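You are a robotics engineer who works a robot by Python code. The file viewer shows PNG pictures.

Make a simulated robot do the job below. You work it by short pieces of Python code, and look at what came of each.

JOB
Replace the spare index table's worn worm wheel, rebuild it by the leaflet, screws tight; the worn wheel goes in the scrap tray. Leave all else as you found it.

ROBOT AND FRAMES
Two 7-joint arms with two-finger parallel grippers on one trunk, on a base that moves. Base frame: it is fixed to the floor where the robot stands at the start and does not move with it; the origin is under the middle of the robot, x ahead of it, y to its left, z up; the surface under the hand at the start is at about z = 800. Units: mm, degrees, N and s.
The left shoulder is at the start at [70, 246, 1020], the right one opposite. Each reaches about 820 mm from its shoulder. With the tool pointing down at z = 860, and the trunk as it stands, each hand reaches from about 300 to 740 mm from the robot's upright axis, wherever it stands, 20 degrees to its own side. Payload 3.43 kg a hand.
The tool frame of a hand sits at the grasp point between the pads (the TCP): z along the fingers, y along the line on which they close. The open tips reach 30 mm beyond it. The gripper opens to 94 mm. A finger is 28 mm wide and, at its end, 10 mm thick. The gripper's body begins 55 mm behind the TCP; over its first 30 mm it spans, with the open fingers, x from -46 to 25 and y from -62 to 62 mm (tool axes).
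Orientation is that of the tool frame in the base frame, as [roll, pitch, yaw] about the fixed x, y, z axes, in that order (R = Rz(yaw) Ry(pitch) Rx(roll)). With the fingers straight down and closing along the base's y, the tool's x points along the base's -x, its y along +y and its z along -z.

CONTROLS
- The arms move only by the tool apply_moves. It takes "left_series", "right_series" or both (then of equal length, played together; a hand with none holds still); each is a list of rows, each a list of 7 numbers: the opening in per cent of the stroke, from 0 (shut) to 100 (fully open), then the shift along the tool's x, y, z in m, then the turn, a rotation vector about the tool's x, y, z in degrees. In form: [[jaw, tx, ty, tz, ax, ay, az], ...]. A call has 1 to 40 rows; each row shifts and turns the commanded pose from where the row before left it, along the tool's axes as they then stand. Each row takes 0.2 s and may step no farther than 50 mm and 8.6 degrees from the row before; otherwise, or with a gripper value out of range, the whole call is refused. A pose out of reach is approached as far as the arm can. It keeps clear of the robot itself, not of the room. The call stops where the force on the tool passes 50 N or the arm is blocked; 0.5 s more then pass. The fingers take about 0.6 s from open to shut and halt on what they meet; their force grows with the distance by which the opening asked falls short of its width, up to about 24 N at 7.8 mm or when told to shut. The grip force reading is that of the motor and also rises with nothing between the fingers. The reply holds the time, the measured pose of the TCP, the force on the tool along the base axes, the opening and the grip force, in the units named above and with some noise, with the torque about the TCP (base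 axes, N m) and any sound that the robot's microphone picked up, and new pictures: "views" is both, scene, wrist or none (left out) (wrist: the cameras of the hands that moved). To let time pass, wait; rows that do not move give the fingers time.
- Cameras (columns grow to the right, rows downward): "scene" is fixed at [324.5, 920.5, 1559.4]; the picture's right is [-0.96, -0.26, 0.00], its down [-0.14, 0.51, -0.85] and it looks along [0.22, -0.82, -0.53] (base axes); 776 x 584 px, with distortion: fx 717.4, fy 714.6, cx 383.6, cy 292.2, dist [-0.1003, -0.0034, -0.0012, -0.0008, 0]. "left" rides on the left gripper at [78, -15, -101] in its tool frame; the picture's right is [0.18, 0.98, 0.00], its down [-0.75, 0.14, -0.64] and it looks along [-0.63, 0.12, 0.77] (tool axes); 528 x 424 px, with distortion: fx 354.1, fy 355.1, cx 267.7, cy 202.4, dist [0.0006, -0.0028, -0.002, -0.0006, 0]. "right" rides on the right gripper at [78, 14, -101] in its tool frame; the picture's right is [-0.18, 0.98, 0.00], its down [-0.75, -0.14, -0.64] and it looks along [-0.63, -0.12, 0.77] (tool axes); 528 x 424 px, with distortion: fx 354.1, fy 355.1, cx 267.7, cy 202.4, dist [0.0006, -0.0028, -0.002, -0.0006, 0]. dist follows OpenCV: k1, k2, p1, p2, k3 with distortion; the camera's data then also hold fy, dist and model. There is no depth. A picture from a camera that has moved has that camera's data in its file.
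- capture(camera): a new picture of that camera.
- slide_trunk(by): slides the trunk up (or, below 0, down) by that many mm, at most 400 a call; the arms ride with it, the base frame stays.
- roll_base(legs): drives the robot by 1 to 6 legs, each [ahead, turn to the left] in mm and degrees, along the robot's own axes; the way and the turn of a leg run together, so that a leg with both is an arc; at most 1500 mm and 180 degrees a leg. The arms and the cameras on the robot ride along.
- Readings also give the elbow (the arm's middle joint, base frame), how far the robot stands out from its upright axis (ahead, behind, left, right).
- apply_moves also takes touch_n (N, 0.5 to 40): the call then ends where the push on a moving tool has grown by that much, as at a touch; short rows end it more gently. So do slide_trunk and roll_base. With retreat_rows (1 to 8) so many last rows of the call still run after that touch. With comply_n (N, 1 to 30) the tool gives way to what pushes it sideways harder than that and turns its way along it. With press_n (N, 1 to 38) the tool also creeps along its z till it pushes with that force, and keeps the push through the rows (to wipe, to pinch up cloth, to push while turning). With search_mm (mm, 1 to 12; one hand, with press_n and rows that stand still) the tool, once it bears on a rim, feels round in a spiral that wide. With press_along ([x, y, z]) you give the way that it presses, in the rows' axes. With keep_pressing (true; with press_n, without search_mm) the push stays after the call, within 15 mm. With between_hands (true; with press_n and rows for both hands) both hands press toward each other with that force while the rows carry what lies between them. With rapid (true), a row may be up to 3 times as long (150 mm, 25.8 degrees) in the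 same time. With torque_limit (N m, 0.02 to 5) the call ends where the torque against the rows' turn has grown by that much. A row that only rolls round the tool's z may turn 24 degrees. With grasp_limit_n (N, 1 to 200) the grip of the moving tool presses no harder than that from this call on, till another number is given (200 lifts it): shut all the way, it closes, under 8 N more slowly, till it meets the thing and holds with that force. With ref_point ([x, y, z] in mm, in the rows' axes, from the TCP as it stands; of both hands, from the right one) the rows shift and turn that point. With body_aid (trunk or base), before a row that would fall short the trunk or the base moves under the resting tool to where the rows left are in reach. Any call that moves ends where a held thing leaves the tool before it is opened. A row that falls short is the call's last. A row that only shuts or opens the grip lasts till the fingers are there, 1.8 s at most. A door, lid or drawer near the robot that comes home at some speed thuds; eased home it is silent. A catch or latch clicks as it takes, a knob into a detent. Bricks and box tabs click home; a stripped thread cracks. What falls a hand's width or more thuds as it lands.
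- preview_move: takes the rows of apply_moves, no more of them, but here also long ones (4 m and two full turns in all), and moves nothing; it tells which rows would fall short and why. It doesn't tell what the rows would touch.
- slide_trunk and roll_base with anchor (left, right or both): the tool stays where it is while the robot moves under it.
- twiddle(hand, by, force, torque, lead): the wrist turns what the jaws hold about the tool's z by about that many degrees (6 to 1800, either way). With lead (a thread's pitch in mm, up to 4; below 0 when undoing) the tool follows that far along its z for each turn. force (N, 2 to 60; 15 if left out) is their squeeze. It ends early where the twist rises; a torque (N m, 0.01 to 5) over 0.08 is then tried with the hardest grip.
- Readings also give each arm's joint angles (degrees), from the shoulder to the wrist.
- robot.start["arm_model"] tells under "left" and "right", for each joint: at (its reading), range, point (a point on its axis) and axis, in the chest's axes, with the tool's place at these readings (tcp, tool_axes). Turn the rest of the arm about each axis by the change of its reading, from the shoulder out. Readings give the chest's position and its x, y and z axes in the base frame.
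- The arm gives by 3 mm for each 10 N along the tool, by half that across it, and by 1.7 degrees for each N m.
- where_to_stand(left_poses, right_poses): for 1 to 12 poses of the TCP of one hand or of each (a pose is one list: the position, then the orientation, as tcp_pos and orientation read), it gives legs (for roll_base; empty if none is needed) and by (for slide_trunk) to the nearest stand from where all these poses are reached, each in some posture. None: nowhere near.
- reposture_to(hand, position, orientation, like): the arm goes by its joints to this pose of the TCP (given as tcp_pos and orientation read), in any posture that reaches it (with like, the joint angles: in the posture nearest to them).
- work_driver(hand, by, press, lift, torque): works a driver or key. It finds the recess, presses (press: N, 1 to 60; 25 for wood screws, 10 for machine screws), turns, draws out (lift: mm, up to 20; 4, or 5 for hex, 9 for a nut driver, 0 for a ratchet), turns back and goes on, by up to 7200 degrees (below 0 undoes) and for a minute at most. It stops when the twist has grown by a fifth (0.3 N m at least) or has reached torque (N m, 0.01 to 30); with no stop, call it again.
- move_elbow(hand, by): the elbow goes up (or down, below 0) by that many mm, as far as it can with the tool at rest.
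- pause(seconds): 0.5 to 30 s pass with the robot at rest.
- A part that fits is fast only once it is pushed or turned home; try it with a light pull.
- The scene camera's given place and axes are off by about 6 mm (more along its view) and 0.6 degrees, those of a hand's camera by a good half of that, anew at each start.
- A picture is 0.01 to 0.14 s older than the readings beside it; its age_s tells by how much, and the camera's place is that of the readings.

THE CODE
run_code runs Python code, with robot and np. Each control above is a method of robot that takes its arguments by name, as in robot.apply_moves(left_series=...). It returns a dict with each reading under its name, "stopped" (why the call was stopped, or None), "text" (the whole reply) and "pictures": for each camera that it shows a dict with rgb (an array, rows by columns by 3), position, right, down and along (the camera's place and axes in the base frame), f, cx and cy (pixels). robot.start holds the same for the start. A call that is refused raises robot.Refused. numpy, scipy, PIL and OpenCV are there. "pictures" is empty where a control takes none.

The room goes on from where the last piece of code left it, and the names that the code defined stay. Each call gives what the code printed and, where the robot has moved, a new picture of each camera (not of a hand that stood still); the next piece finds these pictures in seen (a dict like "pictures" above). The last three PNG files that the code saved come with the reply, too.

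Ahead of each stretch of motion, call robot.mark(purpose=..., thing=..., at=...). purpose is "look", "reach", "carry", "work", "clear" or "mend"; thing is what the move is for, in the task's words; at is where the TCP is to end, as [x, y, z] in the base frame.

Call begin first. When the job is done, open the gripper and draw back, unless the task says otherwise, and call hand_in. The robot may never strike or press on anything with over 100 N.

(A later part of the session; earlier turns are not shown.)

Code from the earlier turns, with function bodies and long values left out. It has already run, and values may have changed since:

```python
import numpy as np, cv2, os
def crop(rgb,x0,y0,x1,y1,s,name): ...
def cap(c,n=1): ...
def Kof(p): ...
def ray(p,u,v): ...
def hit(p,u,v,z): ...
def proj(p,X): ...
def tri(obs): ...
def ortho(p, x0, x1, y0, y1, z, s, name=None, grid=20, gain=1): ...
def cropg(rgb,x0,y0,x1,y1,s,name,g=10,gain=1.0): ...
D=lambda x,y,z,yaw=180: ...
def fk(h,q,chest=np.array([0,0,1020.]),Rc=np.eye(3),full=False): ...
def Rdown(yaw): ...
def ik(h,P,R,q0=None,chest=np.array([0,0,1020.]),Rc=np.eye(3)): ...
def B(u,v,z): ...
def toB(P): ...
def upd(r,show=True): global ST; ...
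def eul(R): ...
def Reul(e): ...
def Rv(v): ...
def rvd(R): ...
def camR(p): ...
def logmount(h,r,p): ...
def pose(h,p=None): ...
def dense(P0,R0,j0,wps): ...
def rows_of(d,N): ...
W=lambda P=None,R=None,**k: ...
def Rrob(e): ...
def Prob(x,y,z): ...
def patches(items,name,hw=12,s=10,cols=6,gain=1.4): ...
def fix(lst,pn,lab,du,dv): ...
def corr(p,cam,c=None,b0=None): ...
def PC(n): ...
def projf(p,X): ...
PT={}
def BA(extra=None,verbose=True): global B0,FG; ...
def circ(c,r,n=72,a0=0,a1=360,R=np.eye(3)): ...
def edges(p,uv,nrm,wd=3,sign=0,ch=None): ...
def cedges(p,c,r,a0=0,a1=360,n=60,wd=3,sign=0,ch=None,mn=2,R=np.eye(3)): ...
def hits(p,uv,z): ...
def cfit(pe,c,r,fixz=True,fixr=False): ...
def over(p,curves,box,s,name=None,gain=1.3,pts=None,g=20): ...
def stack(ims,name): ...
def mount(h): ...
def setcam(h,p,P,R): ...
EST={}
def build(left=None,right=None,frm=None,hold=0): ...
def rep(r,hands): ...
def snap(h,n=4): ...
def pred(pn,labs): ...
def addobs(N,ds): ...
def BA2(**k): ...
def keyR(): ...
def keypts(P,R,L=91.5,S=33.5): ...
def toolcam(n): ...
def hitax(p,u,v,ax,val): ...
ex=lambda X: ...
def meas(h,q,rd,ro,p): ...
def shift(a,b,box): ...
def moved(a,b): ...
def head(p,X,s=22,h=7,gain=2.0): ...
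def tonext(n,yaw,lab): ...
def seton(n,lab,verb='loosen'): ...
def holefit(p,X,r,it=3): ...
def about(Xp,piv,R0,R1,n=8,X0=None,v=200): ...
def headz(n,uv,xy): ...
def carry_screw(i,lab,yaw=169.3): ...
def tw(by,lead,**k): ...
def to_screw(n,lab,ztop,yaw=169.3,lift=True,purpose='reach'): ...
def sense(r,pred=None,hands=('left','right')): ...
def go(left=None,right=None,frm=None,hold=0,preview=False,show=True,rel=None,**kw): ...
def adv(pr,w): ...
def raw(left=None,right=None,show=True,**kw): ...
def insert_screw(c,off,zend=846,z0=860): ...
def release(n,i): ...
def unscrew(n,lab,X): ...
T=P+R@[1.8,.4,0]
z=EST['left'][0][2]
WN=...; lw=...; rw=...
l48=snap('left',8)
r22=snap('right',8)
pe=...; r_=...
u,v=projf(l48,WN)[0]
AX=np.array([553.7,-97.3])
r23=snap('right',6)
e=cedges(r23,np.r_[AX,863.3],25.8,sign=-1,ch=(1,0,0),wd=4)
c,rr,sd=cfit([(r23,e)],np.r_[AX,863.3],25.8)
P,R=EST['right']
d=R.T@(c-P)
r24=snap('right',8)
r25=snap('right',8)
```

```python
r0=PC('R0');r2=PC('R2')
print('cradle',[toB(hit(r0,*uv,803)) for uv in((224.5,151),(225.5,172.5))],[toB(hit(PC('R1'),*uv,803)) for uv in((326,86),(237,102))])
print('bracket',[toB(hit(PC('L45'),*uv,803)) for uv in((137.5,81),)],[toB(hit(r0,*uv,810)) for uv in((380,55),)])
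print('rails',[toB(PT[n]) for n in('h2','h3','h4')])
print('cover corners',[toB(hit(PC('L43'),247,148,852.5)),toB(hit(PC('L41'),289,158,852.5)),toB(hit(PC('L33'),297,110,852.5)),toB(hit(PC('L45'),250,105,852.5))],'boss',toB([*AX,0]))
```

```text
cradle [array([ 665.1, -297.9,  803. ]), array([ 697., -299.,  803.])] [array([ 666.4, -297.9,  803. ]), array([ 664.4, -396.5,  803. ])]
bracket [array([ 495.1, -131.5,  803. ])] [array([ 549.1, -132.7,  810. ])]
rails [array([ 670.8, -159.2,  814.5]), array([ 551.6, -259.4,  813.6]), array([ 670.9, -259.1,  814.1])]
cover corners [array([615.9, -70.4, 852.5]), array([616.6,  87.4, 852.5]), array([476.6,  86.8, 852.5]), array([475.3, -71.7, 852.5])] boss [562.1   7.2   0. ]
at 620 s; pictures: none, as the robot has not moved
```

```python
CR=B(636,-212,0)[:2];P,R=EST['right'];R=Rdown(259.3)
rw=[W(P+[0,0,10],b=6),W(np.r_[CR,925],R,b=35,v=180),W(np.r_[CR,858],v=110)]
lw=[W(np.r_[AX,945],Rdown(169.3),jaw=55)]
go(left=lw,right=rw,preview=True)
r=go(left=lw,right=rw,views='none')
r=go(right=[W(np.r_[CR,845],v=12)],touch_n=5)
l49=snap('left',10);r26=snap('right',6);s16=snap('scene',8)
cropg(l49['rgb'],110,0,430,200,5,'a.png',20,1.5);
```

```text
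12 rows: every row is in reach
t 622.8 stopped: None {}
  left [554.3 -97.1 946. ] [-179.9   -0.4  169.2] meas-est [ 0.2 -0.   0. ] F [-0.1, -0.1, 0.4] T [0.01, 0.02, -0.03] w 51.1 0.0 q [131.6, 11.3, 51.1, 105.4, -32.2, -68.3, 87.8]
  right [ 585.8 -326.3  859.4] [ 179.8    0.  -100.6] meas-est [-0.  -0.1  0.1] F [0.4, -0.2, -3.4] T [0.01, -0.05, 0.0] w 52.0 24.0 q [131.6, 16.5, 19.6, 100.7, -27.3, -48.6, -45.0]
t 624.7 stopped: stopped in row 7 (right hand): the force on the tool changed by as much as was asked; the commanded pose now lies on the row's line, as far along as the tool got {'stopped in row 7 (right hand)': "the force on the tool changed by as much as was asked; the commanded pose now lies on the row's line, as far along as the tool got"}
  right [ 585.8 -326.8  851.5] [-180.    -0.  -100.6] meas-est [0. 0. 0.] F [0.0, 0.0, -1.4] T [-0.02, -0.07, 0.0] w 52.0 23.6 q [130.6, 16.1, 19.3, 100.5, -28.1, -47.1, -45.2]
pic L49
pic R26
pic S16
at 625 s; pictures: scene, right, left, a.png
```

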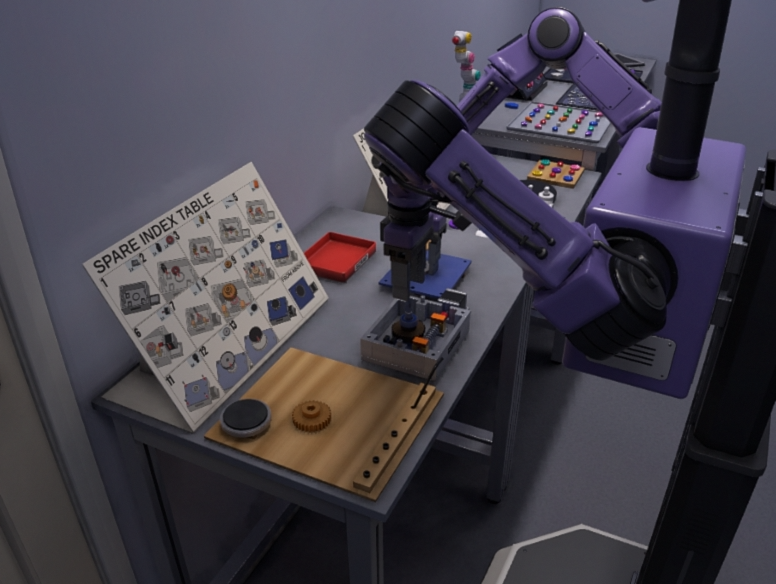

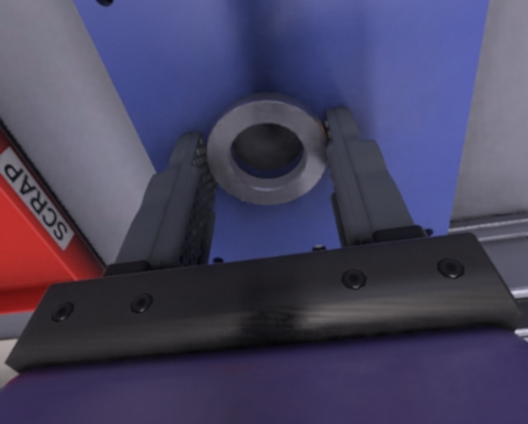

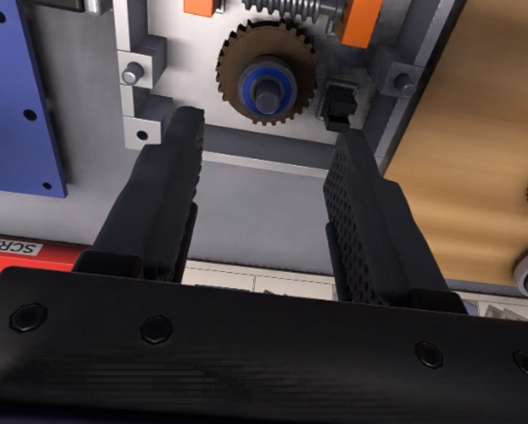

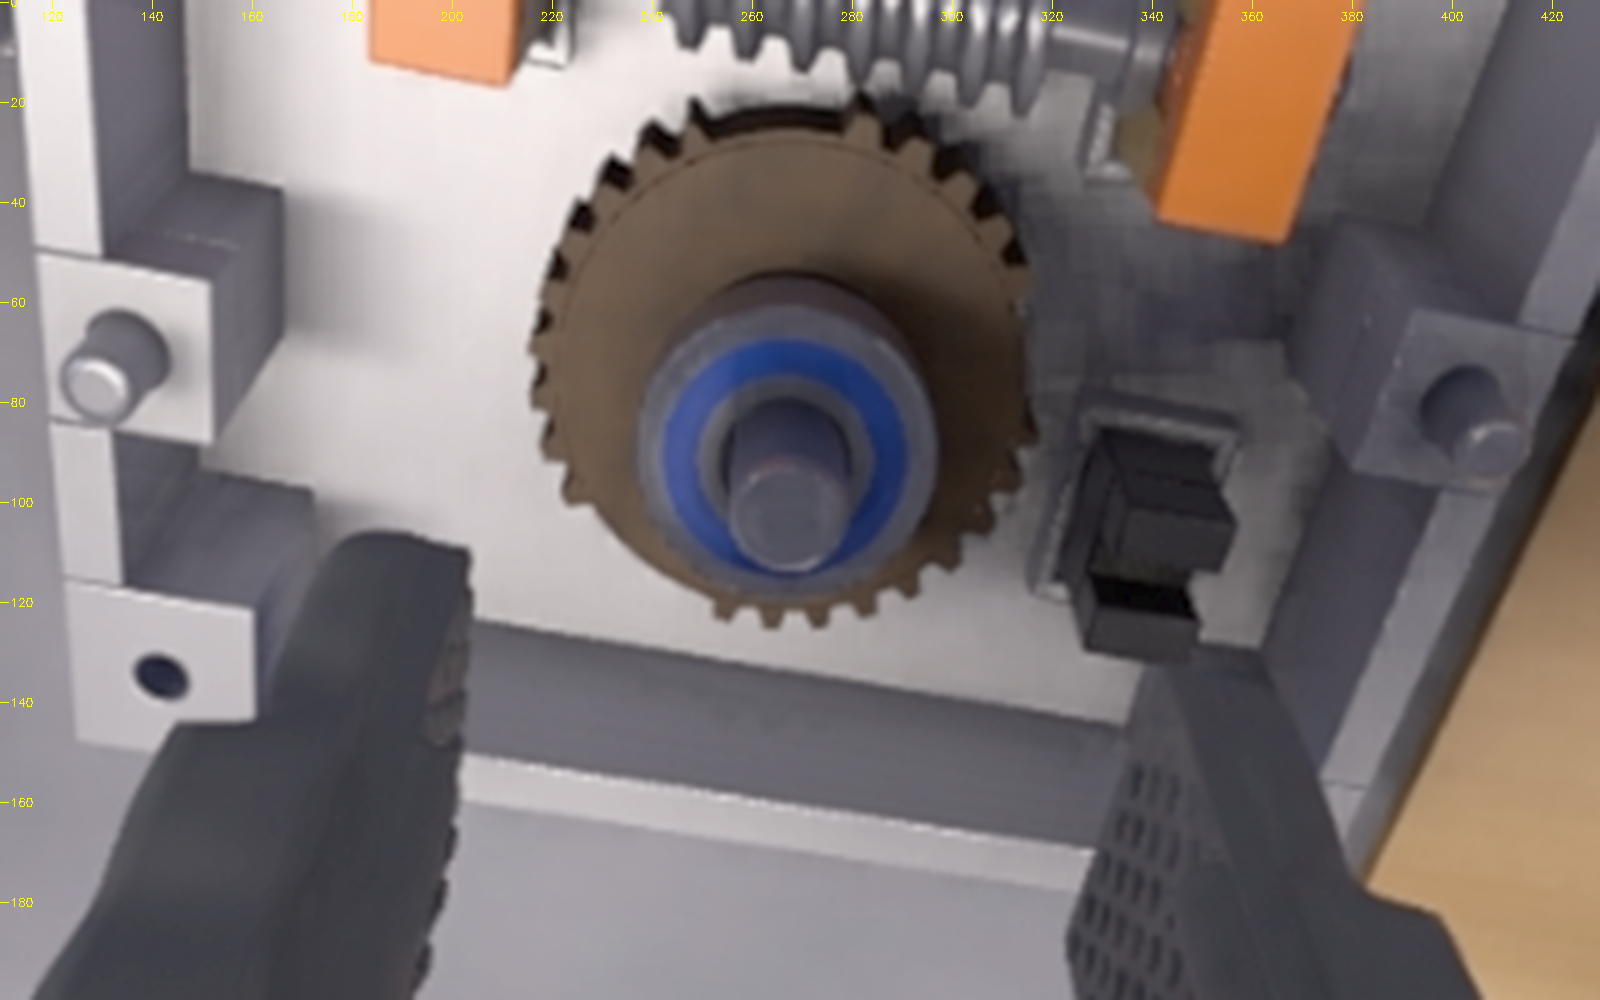

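```python
COVER_REST=(EST['right'][0].copy(),EST['right'][1].copy())
def fitmulti(ps,c,r,sign,ch=None,a=None,wd=2.5,fixz=False,fixr=False):
    c=np.array(c,float)
    for it in range(3):
        pe=[(p,cedges(p,c,r,sign=sign,wd=wd,ch=ch,**(dict(a0=a[i][0],a1=a[i][1]) if a and a[i] else {}))) for i,p in enumerate(ps)];c,r,sd=cfit(pe,c,r,fixz=fixz,fixr=fixr)
    return c,r,sd
print('blue ring outer',fitmulti([l49,r22,PC('L43')],np.r_[AX,854],13,-1,ch=(-1,0,1),a=[(60,300),(150,380),(90,330)]))
print('shaft top',tri([(l49,267.3,102.5),(r22,267,117.7),(PC('R24'),266.5,168),(PC('L43'),488,75.5)]))
print('new hub',fitmulti([l48],np.r_[WN[:2],829.2],13.5,0,fixz=True),)
stack([over(s16,[circ(np.r_[AX,854],16,24),circ(np.r_[AX,844],14,24),circ(np.r_[AX,834],30,36)],(380,295,440,350),12,gain=1.8,g=10),over(s16,[],(380,295,440,350),12,gain=1.8,g=10)],'a.png')
stack([over(PC('L33'),[],(420,240,515,320),8,gain=1.4,g=10),over(PC('R8'),[],(193,92,245,130),14,gain=1.4,g=10)],'b.png')
```

```text
blue ring outer (array([553.5, -97.8, 857.5]), np.float64(12.808168011108105), np.float64(0.5787342547947857))
shaft top (array([553.6, -97.5, 870.2]), [array([-0.1, -0.6]), array([0.2, 0.1]), array([-0.4,  0.3]), array([-0.2,  0.5])])
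new hub (array([650.7, 143. , 829.2]), np.float64(14.112058446950442), np.float64(0.5452945033513598))
at 625 s; pictures: a.png, b.png
```

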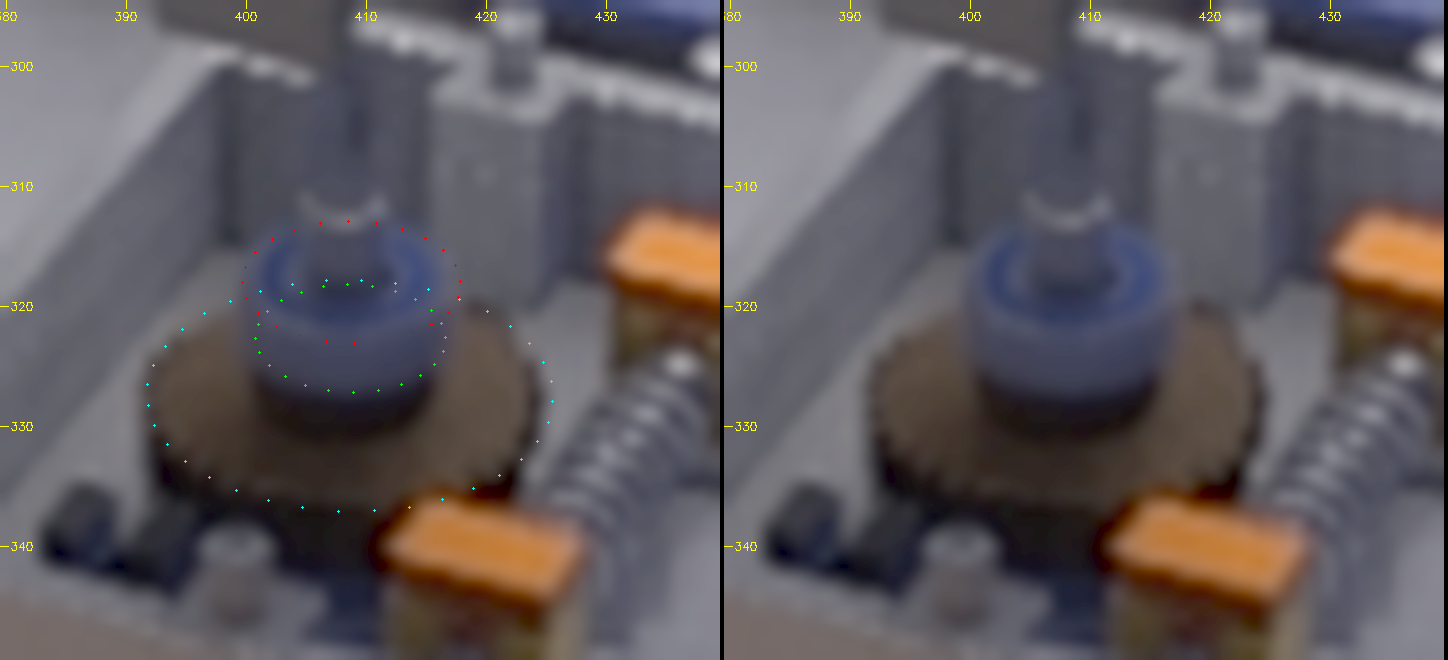

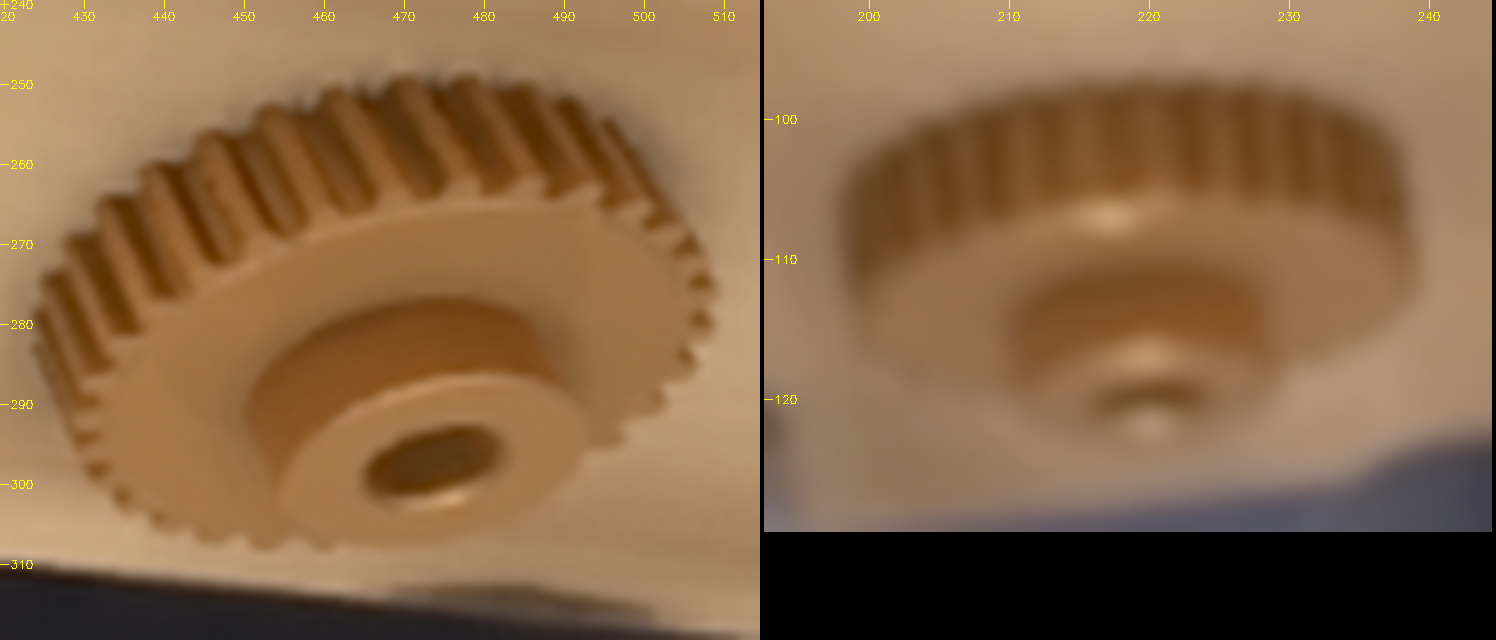

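```python
AX=np.array([553.6,-97.5]);R=Rdown(169.3);P,Rr=EST['right']
robot.mark(purpose='reach',thing='blue bearing (left hand); the right hand lets go of the cover',at=[*AX,877])
r=go(left=[W(np.r_[AX,905],R,jaw=48,b=8,v=120),W(np.r_[AX,892],v=60)],right=[W(P,jaw=68,b=.5,v=40),W(P+[0,0,65],v=150)],views='none')
l50=snap('left',8);P,R=EST['left']
c,rr,sd=fitmulti([l50],np.r_[AX,855.5],12.9,-1,ch=(-1,0,1),a=[(40,300)],fixz=True);print(c,rr,sd,R.T@(c-P))
over(l50,[circ(c,rr,30),circ(c,15.6,30),circ(np.r_[c[:2],870.2],5.3,20)],(190,60,350,220),6,'a.png',gain=1.6);
```

```text
t 626.7 stopped: None {}
  left [553.4 -97.3 892. ] [179.9  -0.2 169.3] meas-est [-0.1  0.1 -0. ] F [-0.1, -0.1, 0.2] T [-0.04, -0.02, -0.01] w 45.0 0.0 q [126.5, 8.0, 47.6, 105.1, -39.0, -61.0, 88.2]
  right [ 585.7 -326.8  916.1] [-180.     0.  -100.6] meas-est [-0.   0.  -0.2] F [-0.6, 0.1, -0.3] T [0.03, 0.02, -0.03] w 64.1 0.1 q [139.3, 18.2, 20.6, 102.3, -22.5, -56.0, -44.6]
pic L50
[554.2 -97.6 855.5] 13.042246465095285 0.11209568293188944 [-0.9 -0.2 36.5]
at 627 s; pictures: scene, right, left, a.png
```

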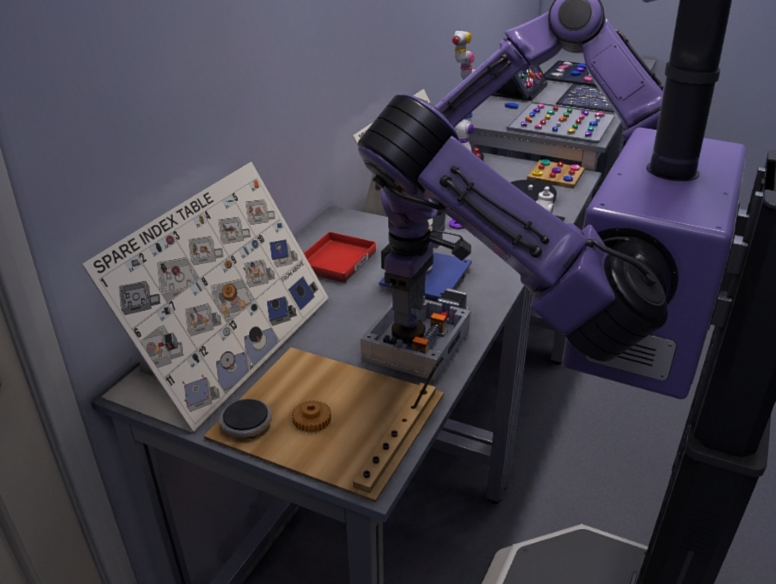

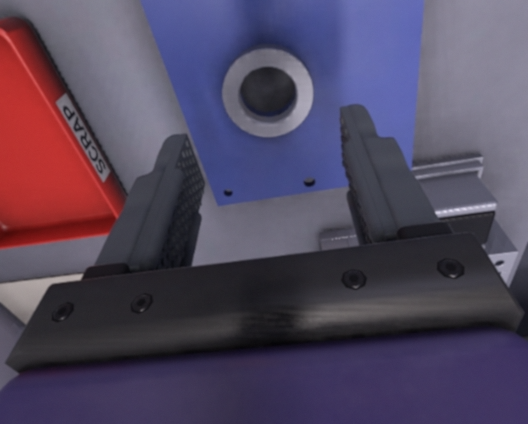

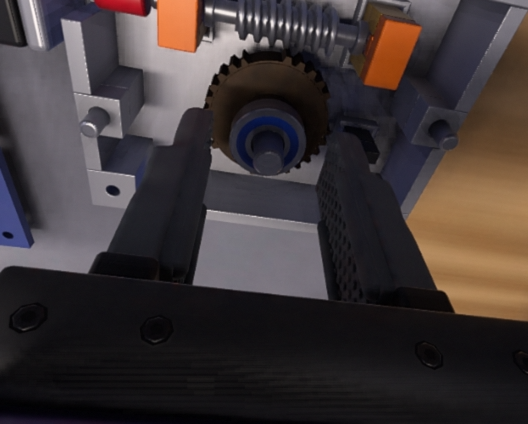

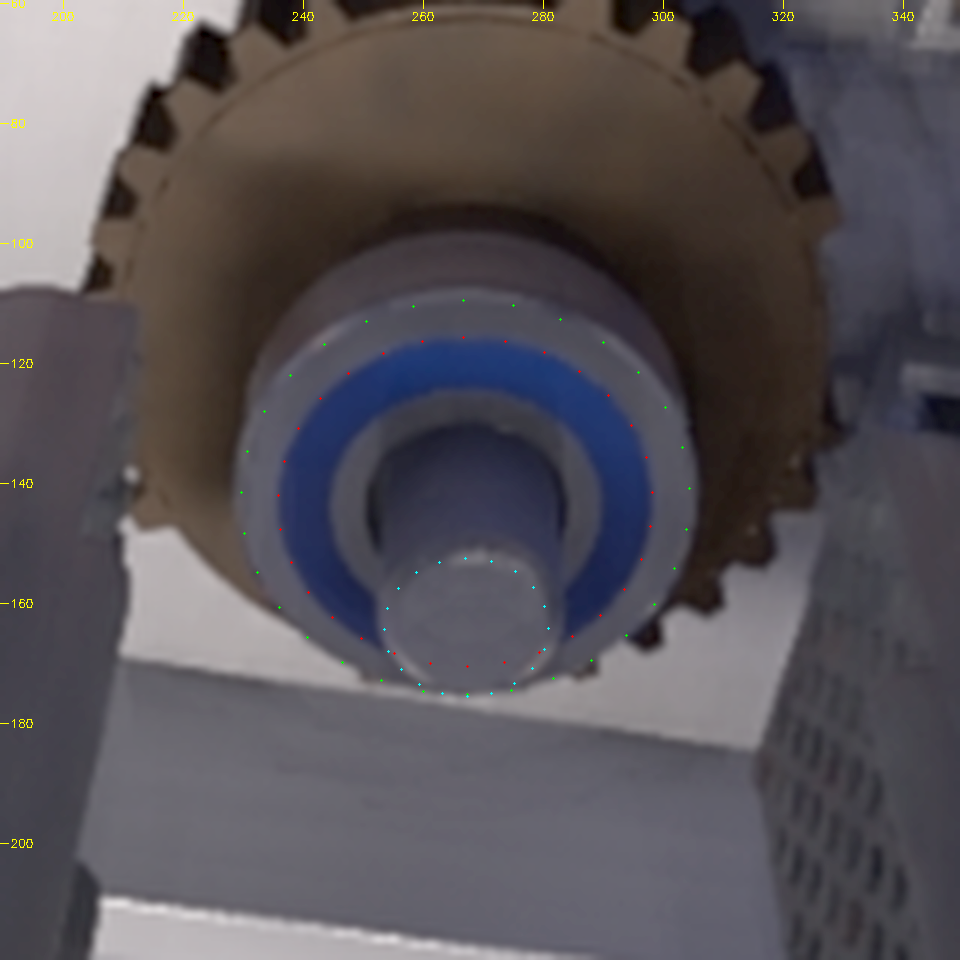

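```python
AXL=np.array([553.8,-97.6]);R=Rdown(169.3)
r=go(left=[W(np.r_[AXL,877.3],R,v=50,jaw=44)],views='none')
r=raw(left=[[0,0,0,0,0,0,0]]*2,views='none',grasp_limit_n=200)
l51=snap('left',8);BEAR_GRIP=(EST['left'][0].copy(),EST['left'][1].copy())
robot.mark(purpose='carry',thing='blue bearing to the board',at=list(EST['left'][0]+[0,0,34]))
r=go(left=[W(EST['left'][0]+[0,0,34],v=20)],touch_n=9)
l52=snap('left',8);s17=snap('scene',8)
stack([over(l51,[],(190,60,350,220),4,gain=1.6),over(l52,[],(190,60,350,220),4,gain=1.6),over(s17,[],(380,275,440,350),8,gain=1.8,g=10)],'a.png')
```

```text
t 627.8 stopped: None {}
  left [553.5 -97.4 877.4] [180.    0.1 169.3] meas-est [-0.3  0.2  0.1] F [-0.1, 0.6, -1.0] T [0.0, 0.01, 0.01] w 41.9 0.0 q [125.4, 6.9, 46.3, 105.1, -41.3, -58.2, 88.4]
t 629.0 stopped: None {}
  left [553.4 -97.5 877.2] [179.9   0.2 169.2] meas-est [-0.1 -0.1 -0.2] F [-0.1, 0.6, 0.0] T [0.02, -0.01, 0.02] w 31.0 23.6 q [125.3, 6.8, 46.3, 105.0, -41.3, -58.2, 88.4]
pic L51
t 631.3 stopped: None {}
  left [553.5 -97.4 911.2] [179.9   0.2 169.2] meas-est [ 0.  0. -0.] F [-0.3, 0.6, -1.2] T [-0.02, 0.0, 0.01] w 31.0 23.7 q [128.6, 9.2, 48.8, 105.8, -37.4, -62.9, 88.4]
pic L52
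pic S17
at 631 s; pictures: scene, left, a.png
```

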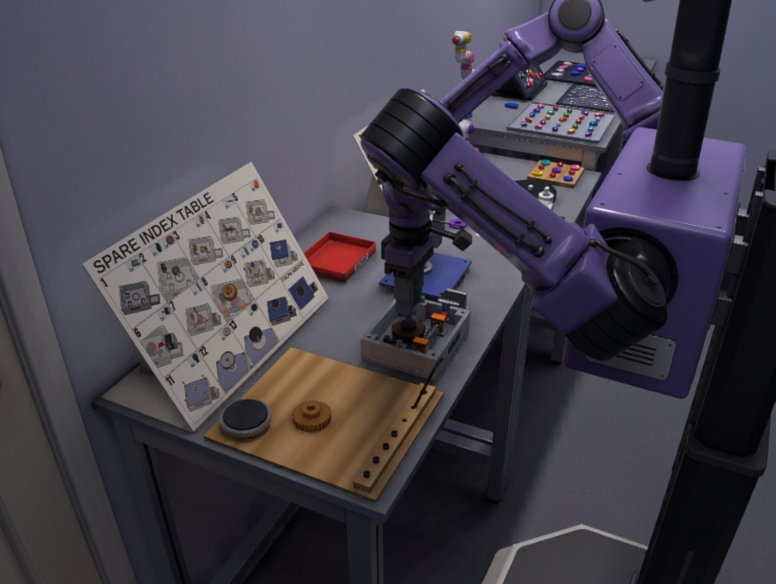

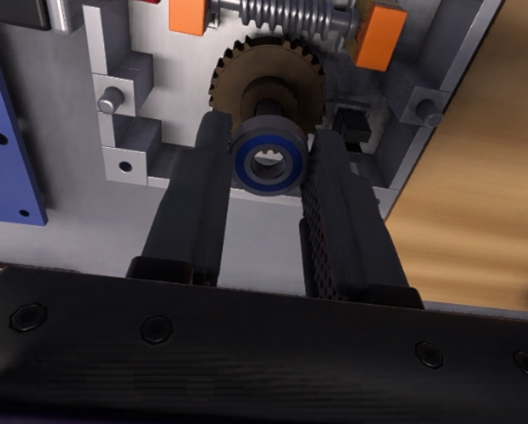

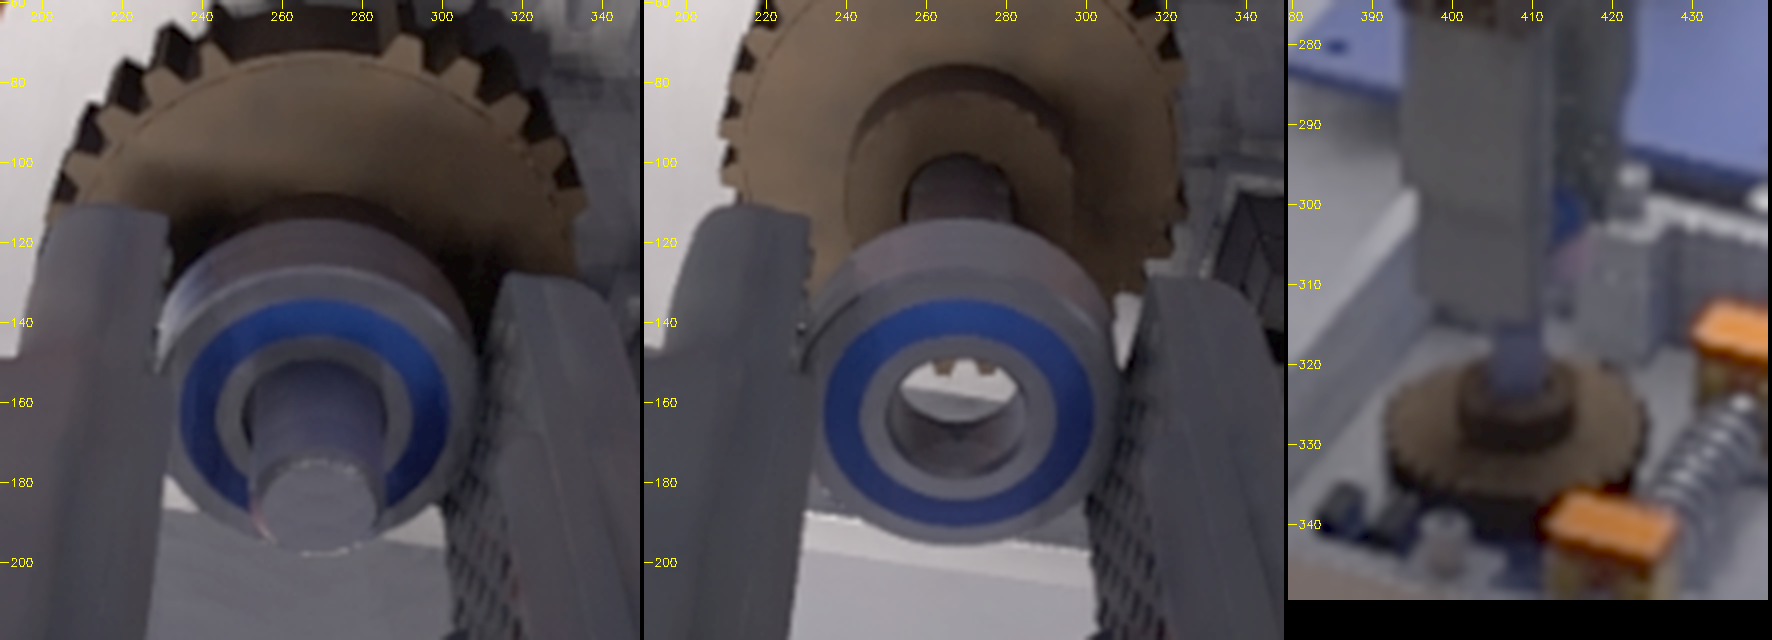

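```python
BR=B(610,178,0)[:2];R=Rdown(169.3)
lw=[W(np.r_[BR,912],R,b=35),W(np.r_[BR,845],v=120)]
rw=[W(np.r_[AX,915],R,jaw=46)]
go(left=lw,right=rw,preview=True)
robot.mark(purpose='carry',thing='blue bearing to the board (left hand); the right hand reaches for the worn wheel',at=[*BR,837.5])
r=go(left=lw,right=rw,views='none')
r=go(left=[W(np.r_[BR,832],v=12)],touch_n=3.5)
r27=snap('right',10);P,R=EST['right']
c,rr,sd=fitmulti([r27],np.r_[AX,870.3],5.3,0,fixz=True,wd=2);print(c,rr,sd,R.T@(c-P))
over(r27,[circ(c,rr,20),circ(np.r_[c[:2],845.5],14,30)],(150,0,390,180),6,'a.png',gain=1.6);
```

```text
14 rows: every row is in reach
t 635.0 stopped: None {}
  left [632.4  61.8 845.6] [-180.    -0.3  169.1] meas-est [-0.1 -0.  -0. ] F [-0.5, -0.3, -1.1] T [-0.02, 0.0, -0.01] w 31.0 23.8 q [124.0, 31.7, 34.2, 108.2, -51.8, -58.6, 70.5]
  right [554.  -97.2 914.1] [-179.8   -0.1  169.1] meas-est [ 0.1  0.  -0. ] F [0.6, 0.1, 0.3] T [-0.03, 0.04, -0.01] w 44.2 0.0 q [141.9, -11.1, 36.8, 100.8, -7.4, -51.6, 63.7]
t 636.6 stopped: stopped in row 5 (left hand): the force on the tool changed by as much as was asked; the commanded pose now lies on the row's line, as far along as the tool got {'stopped in row 5 (left hand)': "the force on the tool changed by as much as was asked; the commanded pose now lies on the row's line, as far along as the tool got"}
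  left [632.5  61.7 837.9] [-179.9   -0.2  169.2] meas-est [0. 0. 0.] F [1.7, 0.4, 0.3] T [-0.01, -0.01, 0.01] w 31.0 24.2 q [123.4, 31.2, 33.8, 108.0, -52.5, -57.4, 70.5]
pic R27
[553.2 -97.4 870.3] 6.011310761423134 0.6259472560039494 [ 0.8 -0.2 43.2]
at 637 s; pictures: scene, right, left, a.png
```

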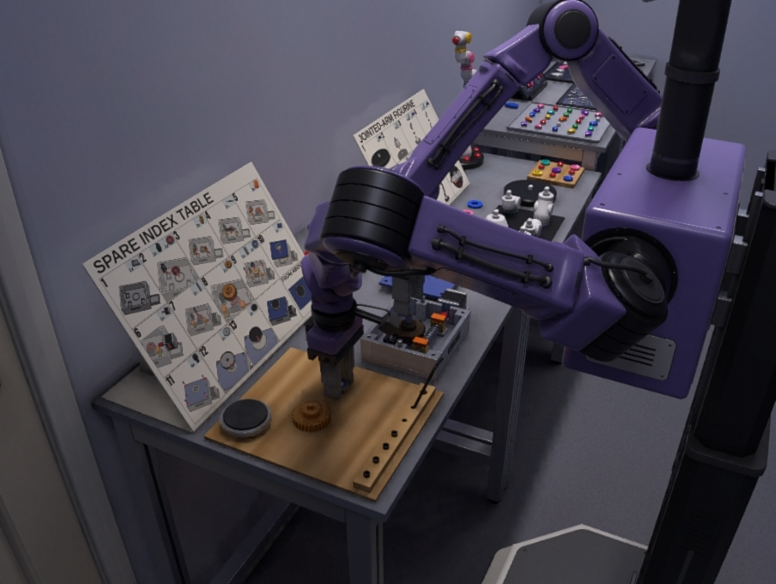

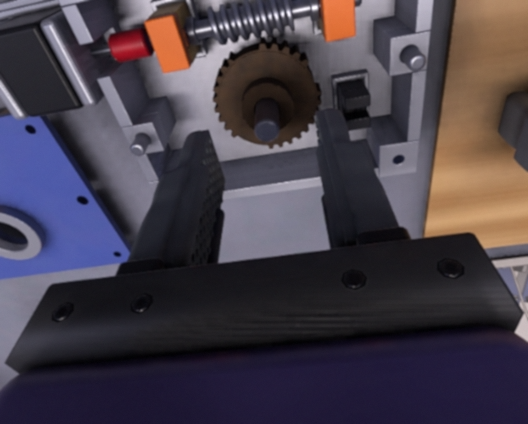

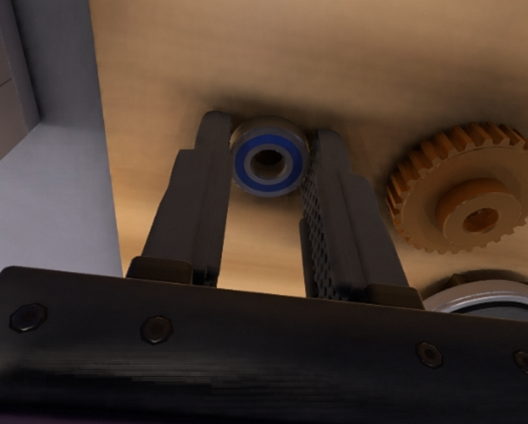

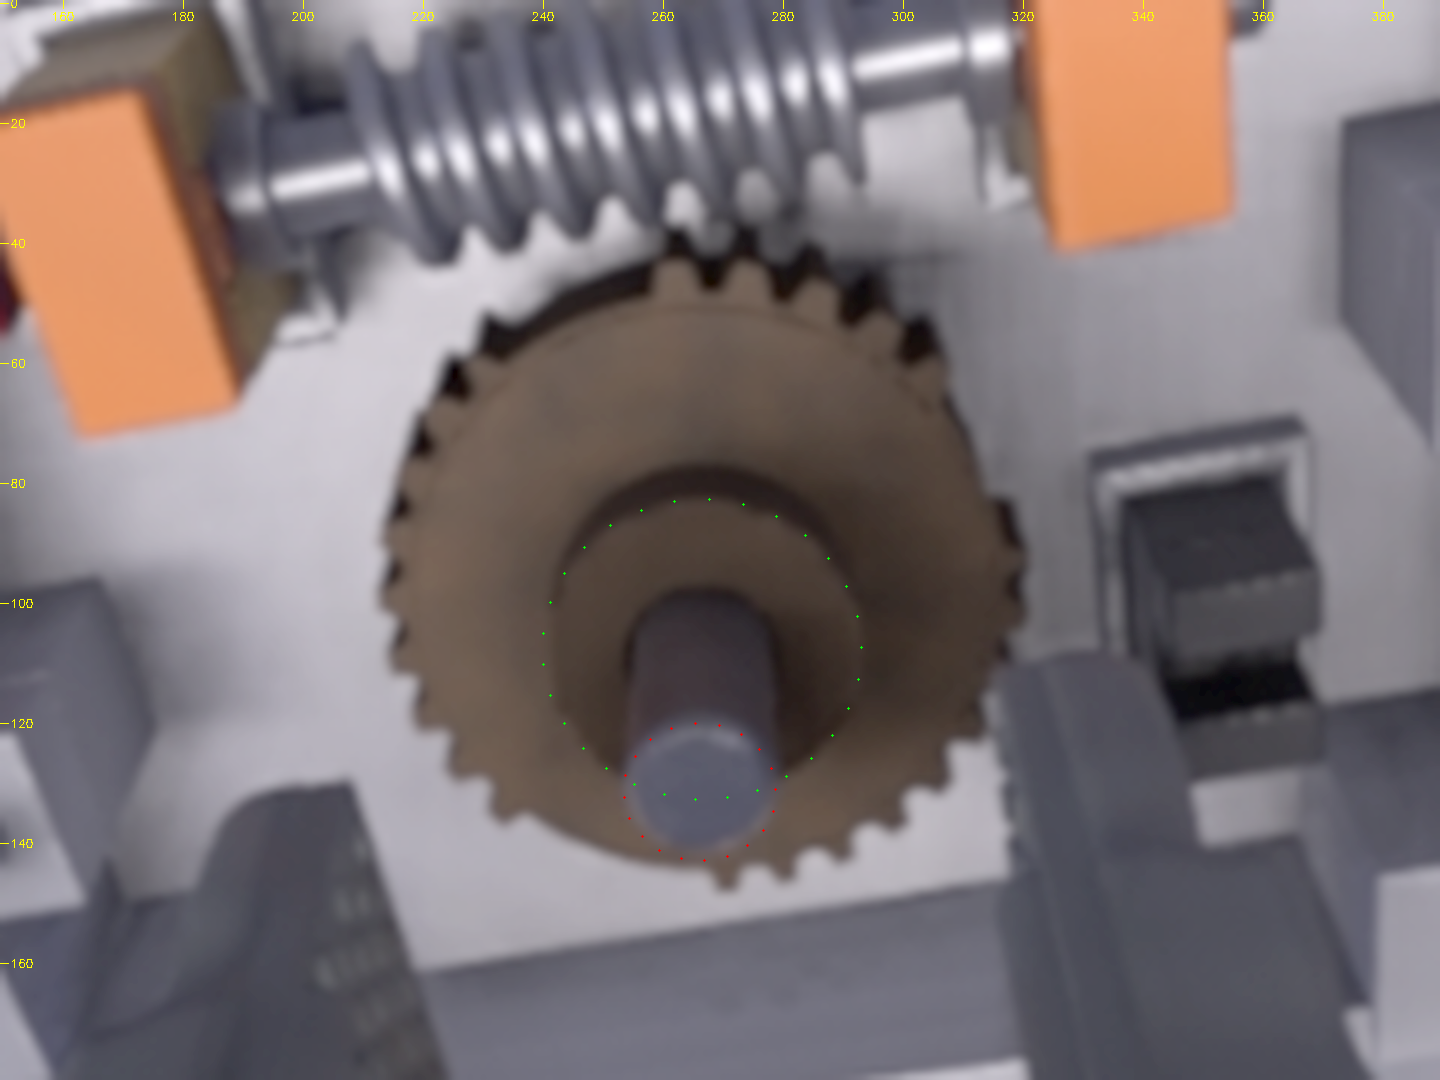

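```python
l53=snap('left',8);BEAR_REST=(EST['left'][0].copy(),EST['left'][1].copy())
X,res=tri([(l53,480.5,219.5),(l48,265,91.2),(PC('L33'),473.7,297.7)]);print(X,res);WN=X
P,R=EST['left'];R=Rdown(169.3);AXR=np.array([553.3,-97.4])
robot.mark(purpose='reach',thing='worn wheel (right hand) and new wheel (left hand)',at=[*AXR,868])
r=go(left=[W(P,jaw=44,b=.5,v=40),W(P+[0,0,42],b=18,v=140),W(np.r_[WN[:2],880],R,b=10,v=160),W(np.r_[WN[:2],866],v=80)],right=[W(np.r_[AXR,895],R,jaw=42,b=6,v=60),W(np.r_[AXR,868.3],v=50)],views='none')
l54=snap('left',10);r28=snap('right',8)
P,R=EST['left'];c,rr,sd=fitmulti([l54],WN,6.5,0,fixz=True,wd=3);print('bore',c,rr,sd,R.T@(c-P))
stack([over(l54,[circ(c,rr,20),circ(c,14,30),circ(c-[0,0,10],30,40)],(180,40,360,220),4.5,gain=1.3),over(r28,[circ(np.r_[AXR,845.5],14,30),circ(np.r_[AXR,836.5],14,30),circ(np.r_[AXR,870.3],6,20)],(180,40,360,220),4.5,gain=1.7)],'a.png')
```

```text
pic L53
[650.1 142.7 830.9] [array([-1.6,  1.3]), array([-0.1, -0.4]), array([ 0.8, -0.4])]
t 638.6 stopped: None {}
  left [650.2 143.  866.2] [-179.9   -0.2  169.2] meas-est [0.  0.1 0.1] F [0.6, -0.9, 0.1] T [0.0, 0.02, -0.01] w 41.0 0.1 q [131.5, 44.5, 27.8, 109.9, -51.2, -64.1, 61.0]
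  right [553.5 -96.9 868.6] [-179.9   -0.1  169.2] meas-est [0.1 0.3 0.2] F [-0.5, 0.3, 0.8] T [0.01, 0.02, 0.01] w 39.5 0.1 q [136.9, -14.5, 34.1, 100.0, -9.9, -45.2, 62.3]
pic L54
pic R28
bore [649.5 142.3 830.9] 6.619401461691217 0.9911426373793429 [ 0.4 -0.8 35.3]
at 639 s; pictures: scene, right, left, a.png
```

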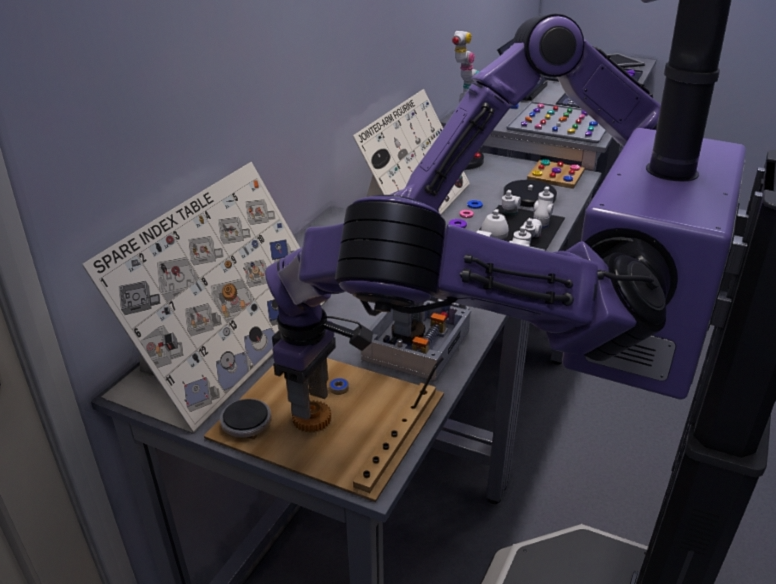

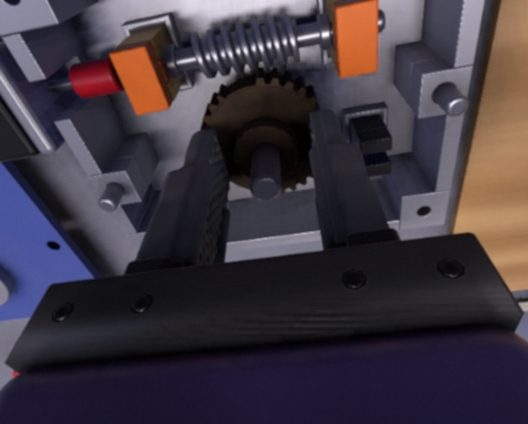

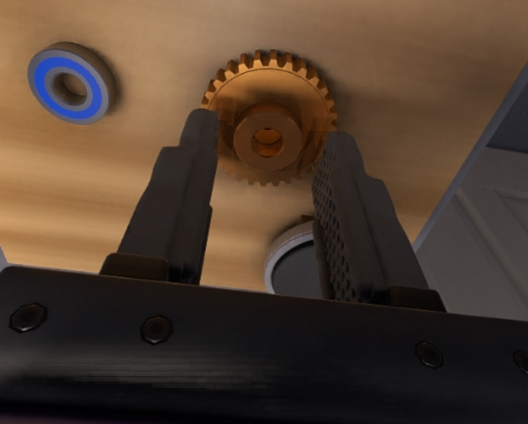

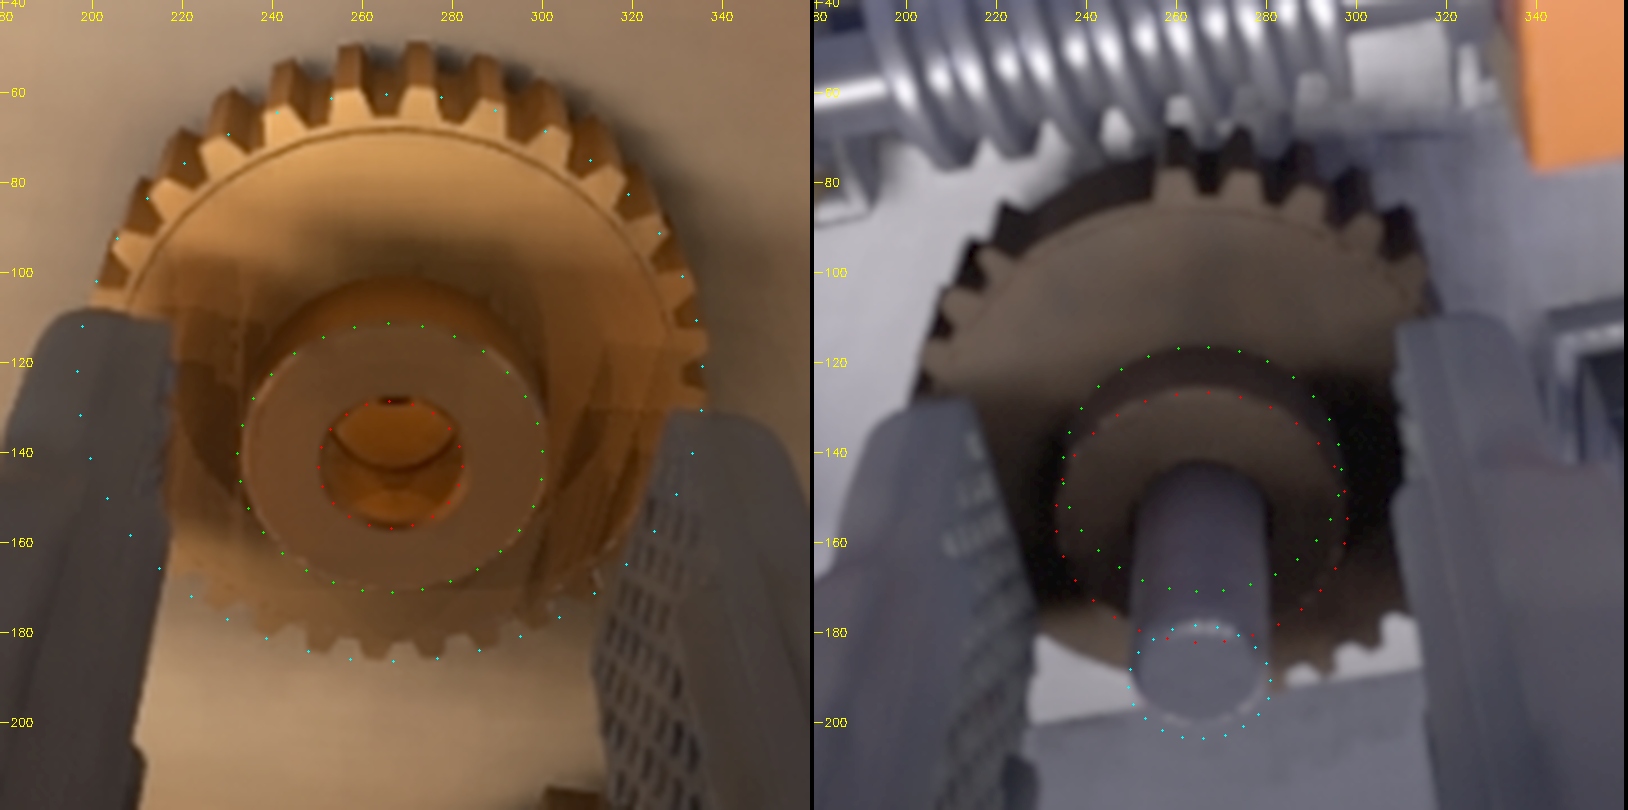

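```python
WN=np.array([649.6,142.7,830.6]);R=Rdown(169.3)
r=go(left=[W(np.r_[WN[:2],852.3],R,v=50)],right=[W(np.r_[AXR,868.2],R,v=20)],views='none')
r=raw(left=[[0,0,0,0,0,0,0]]*2,right=[[0,0,0,0,0,0,0]]*2,views='none')
l55=snap('left',8);r29=snap('right',8);WHEEL_GRIP=(EST['left'][0].copy(),EST['left'][1].copy());OLD_GRIP=(EST['right'][0].copy(),EST['right'][1].copy())
robot.mark(purpose='carry',thing='worn wheel to the scrap tray',at=list(EST['right'][0]+[0,0,58]))
r=go(right=[W(EST['right'][0]+[0,0,58],v=24)],touch_n=9)
r30=snap('right',8);s18=snap('scene',8)
stack([over(r30,[],(160,0,380,220),4,gain=1.7),over(s18,[],(380,275,450,350),10,gain=1.8,g=10)],'a.png')
```

```text
t 639.3 stopped: None {}
  left [649.5 142.9 852.2] [180.   -0.2 169.2] meas-est [-0.1  0.1 -0.1] F [0.7, 0.0, 0.7] T [-0.02, 0.0, -0.01] w 41.0 0.0 q [129.6, 43.8, 27.4, 109.5, -52.9, -61.9, 61.0]
  right [553.5 -97.6 868. ] [180.    0.1 169.2] meas-est [ 0.2 -0.2 -0.3] F [0.2, 0.4, -0.1] T [0.01, -0.01, 0.02] w 39.5 0.2 q [137.1, -14.5, 33.9, 100.5, -10.4, -44.1, 62.2]
t 640.1 stopped: None {}
  left [649.3 142.8 852.1] [-180.    -0.2  169.2] meas-est [-0.2 -0.1 -0.1] F [0.1, -1.1, 1.0] T [-0.01, -0.01, 0.01] w 27.8 24.1 q [129.6, 43.8, 27.4, 109.6, -52.9, -61.8, 61.0]
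  right [553.2 -97.6 867.9] [179.9   0.2 169.2] meas-est [-0.4 -0.  -0.1] F [1.4, 1.1, -0.2] T [-0.02, -0.03, 0.02] w 27.7 24.1 q [137.2, -14.6, 33.9, 100.7, -10.4, -43.9, 62.2]
pic L55
pic R29
t 643.2 stopped: None {}
  right [553.  -97.6 926.2] [179.9   0.3 169.1] meas-est [-0.1 -0.   0.2] F [0.2, 0.6, -3.8] T [0.03, 0.0, 0.0] w 27.7 24.6 q [144.2, -10.4, 37.2, 101.7, -5.9, -52.3, 63.1]
pic R30
pic S18
at 643 s; pictures: scene, right, left, a.png
```

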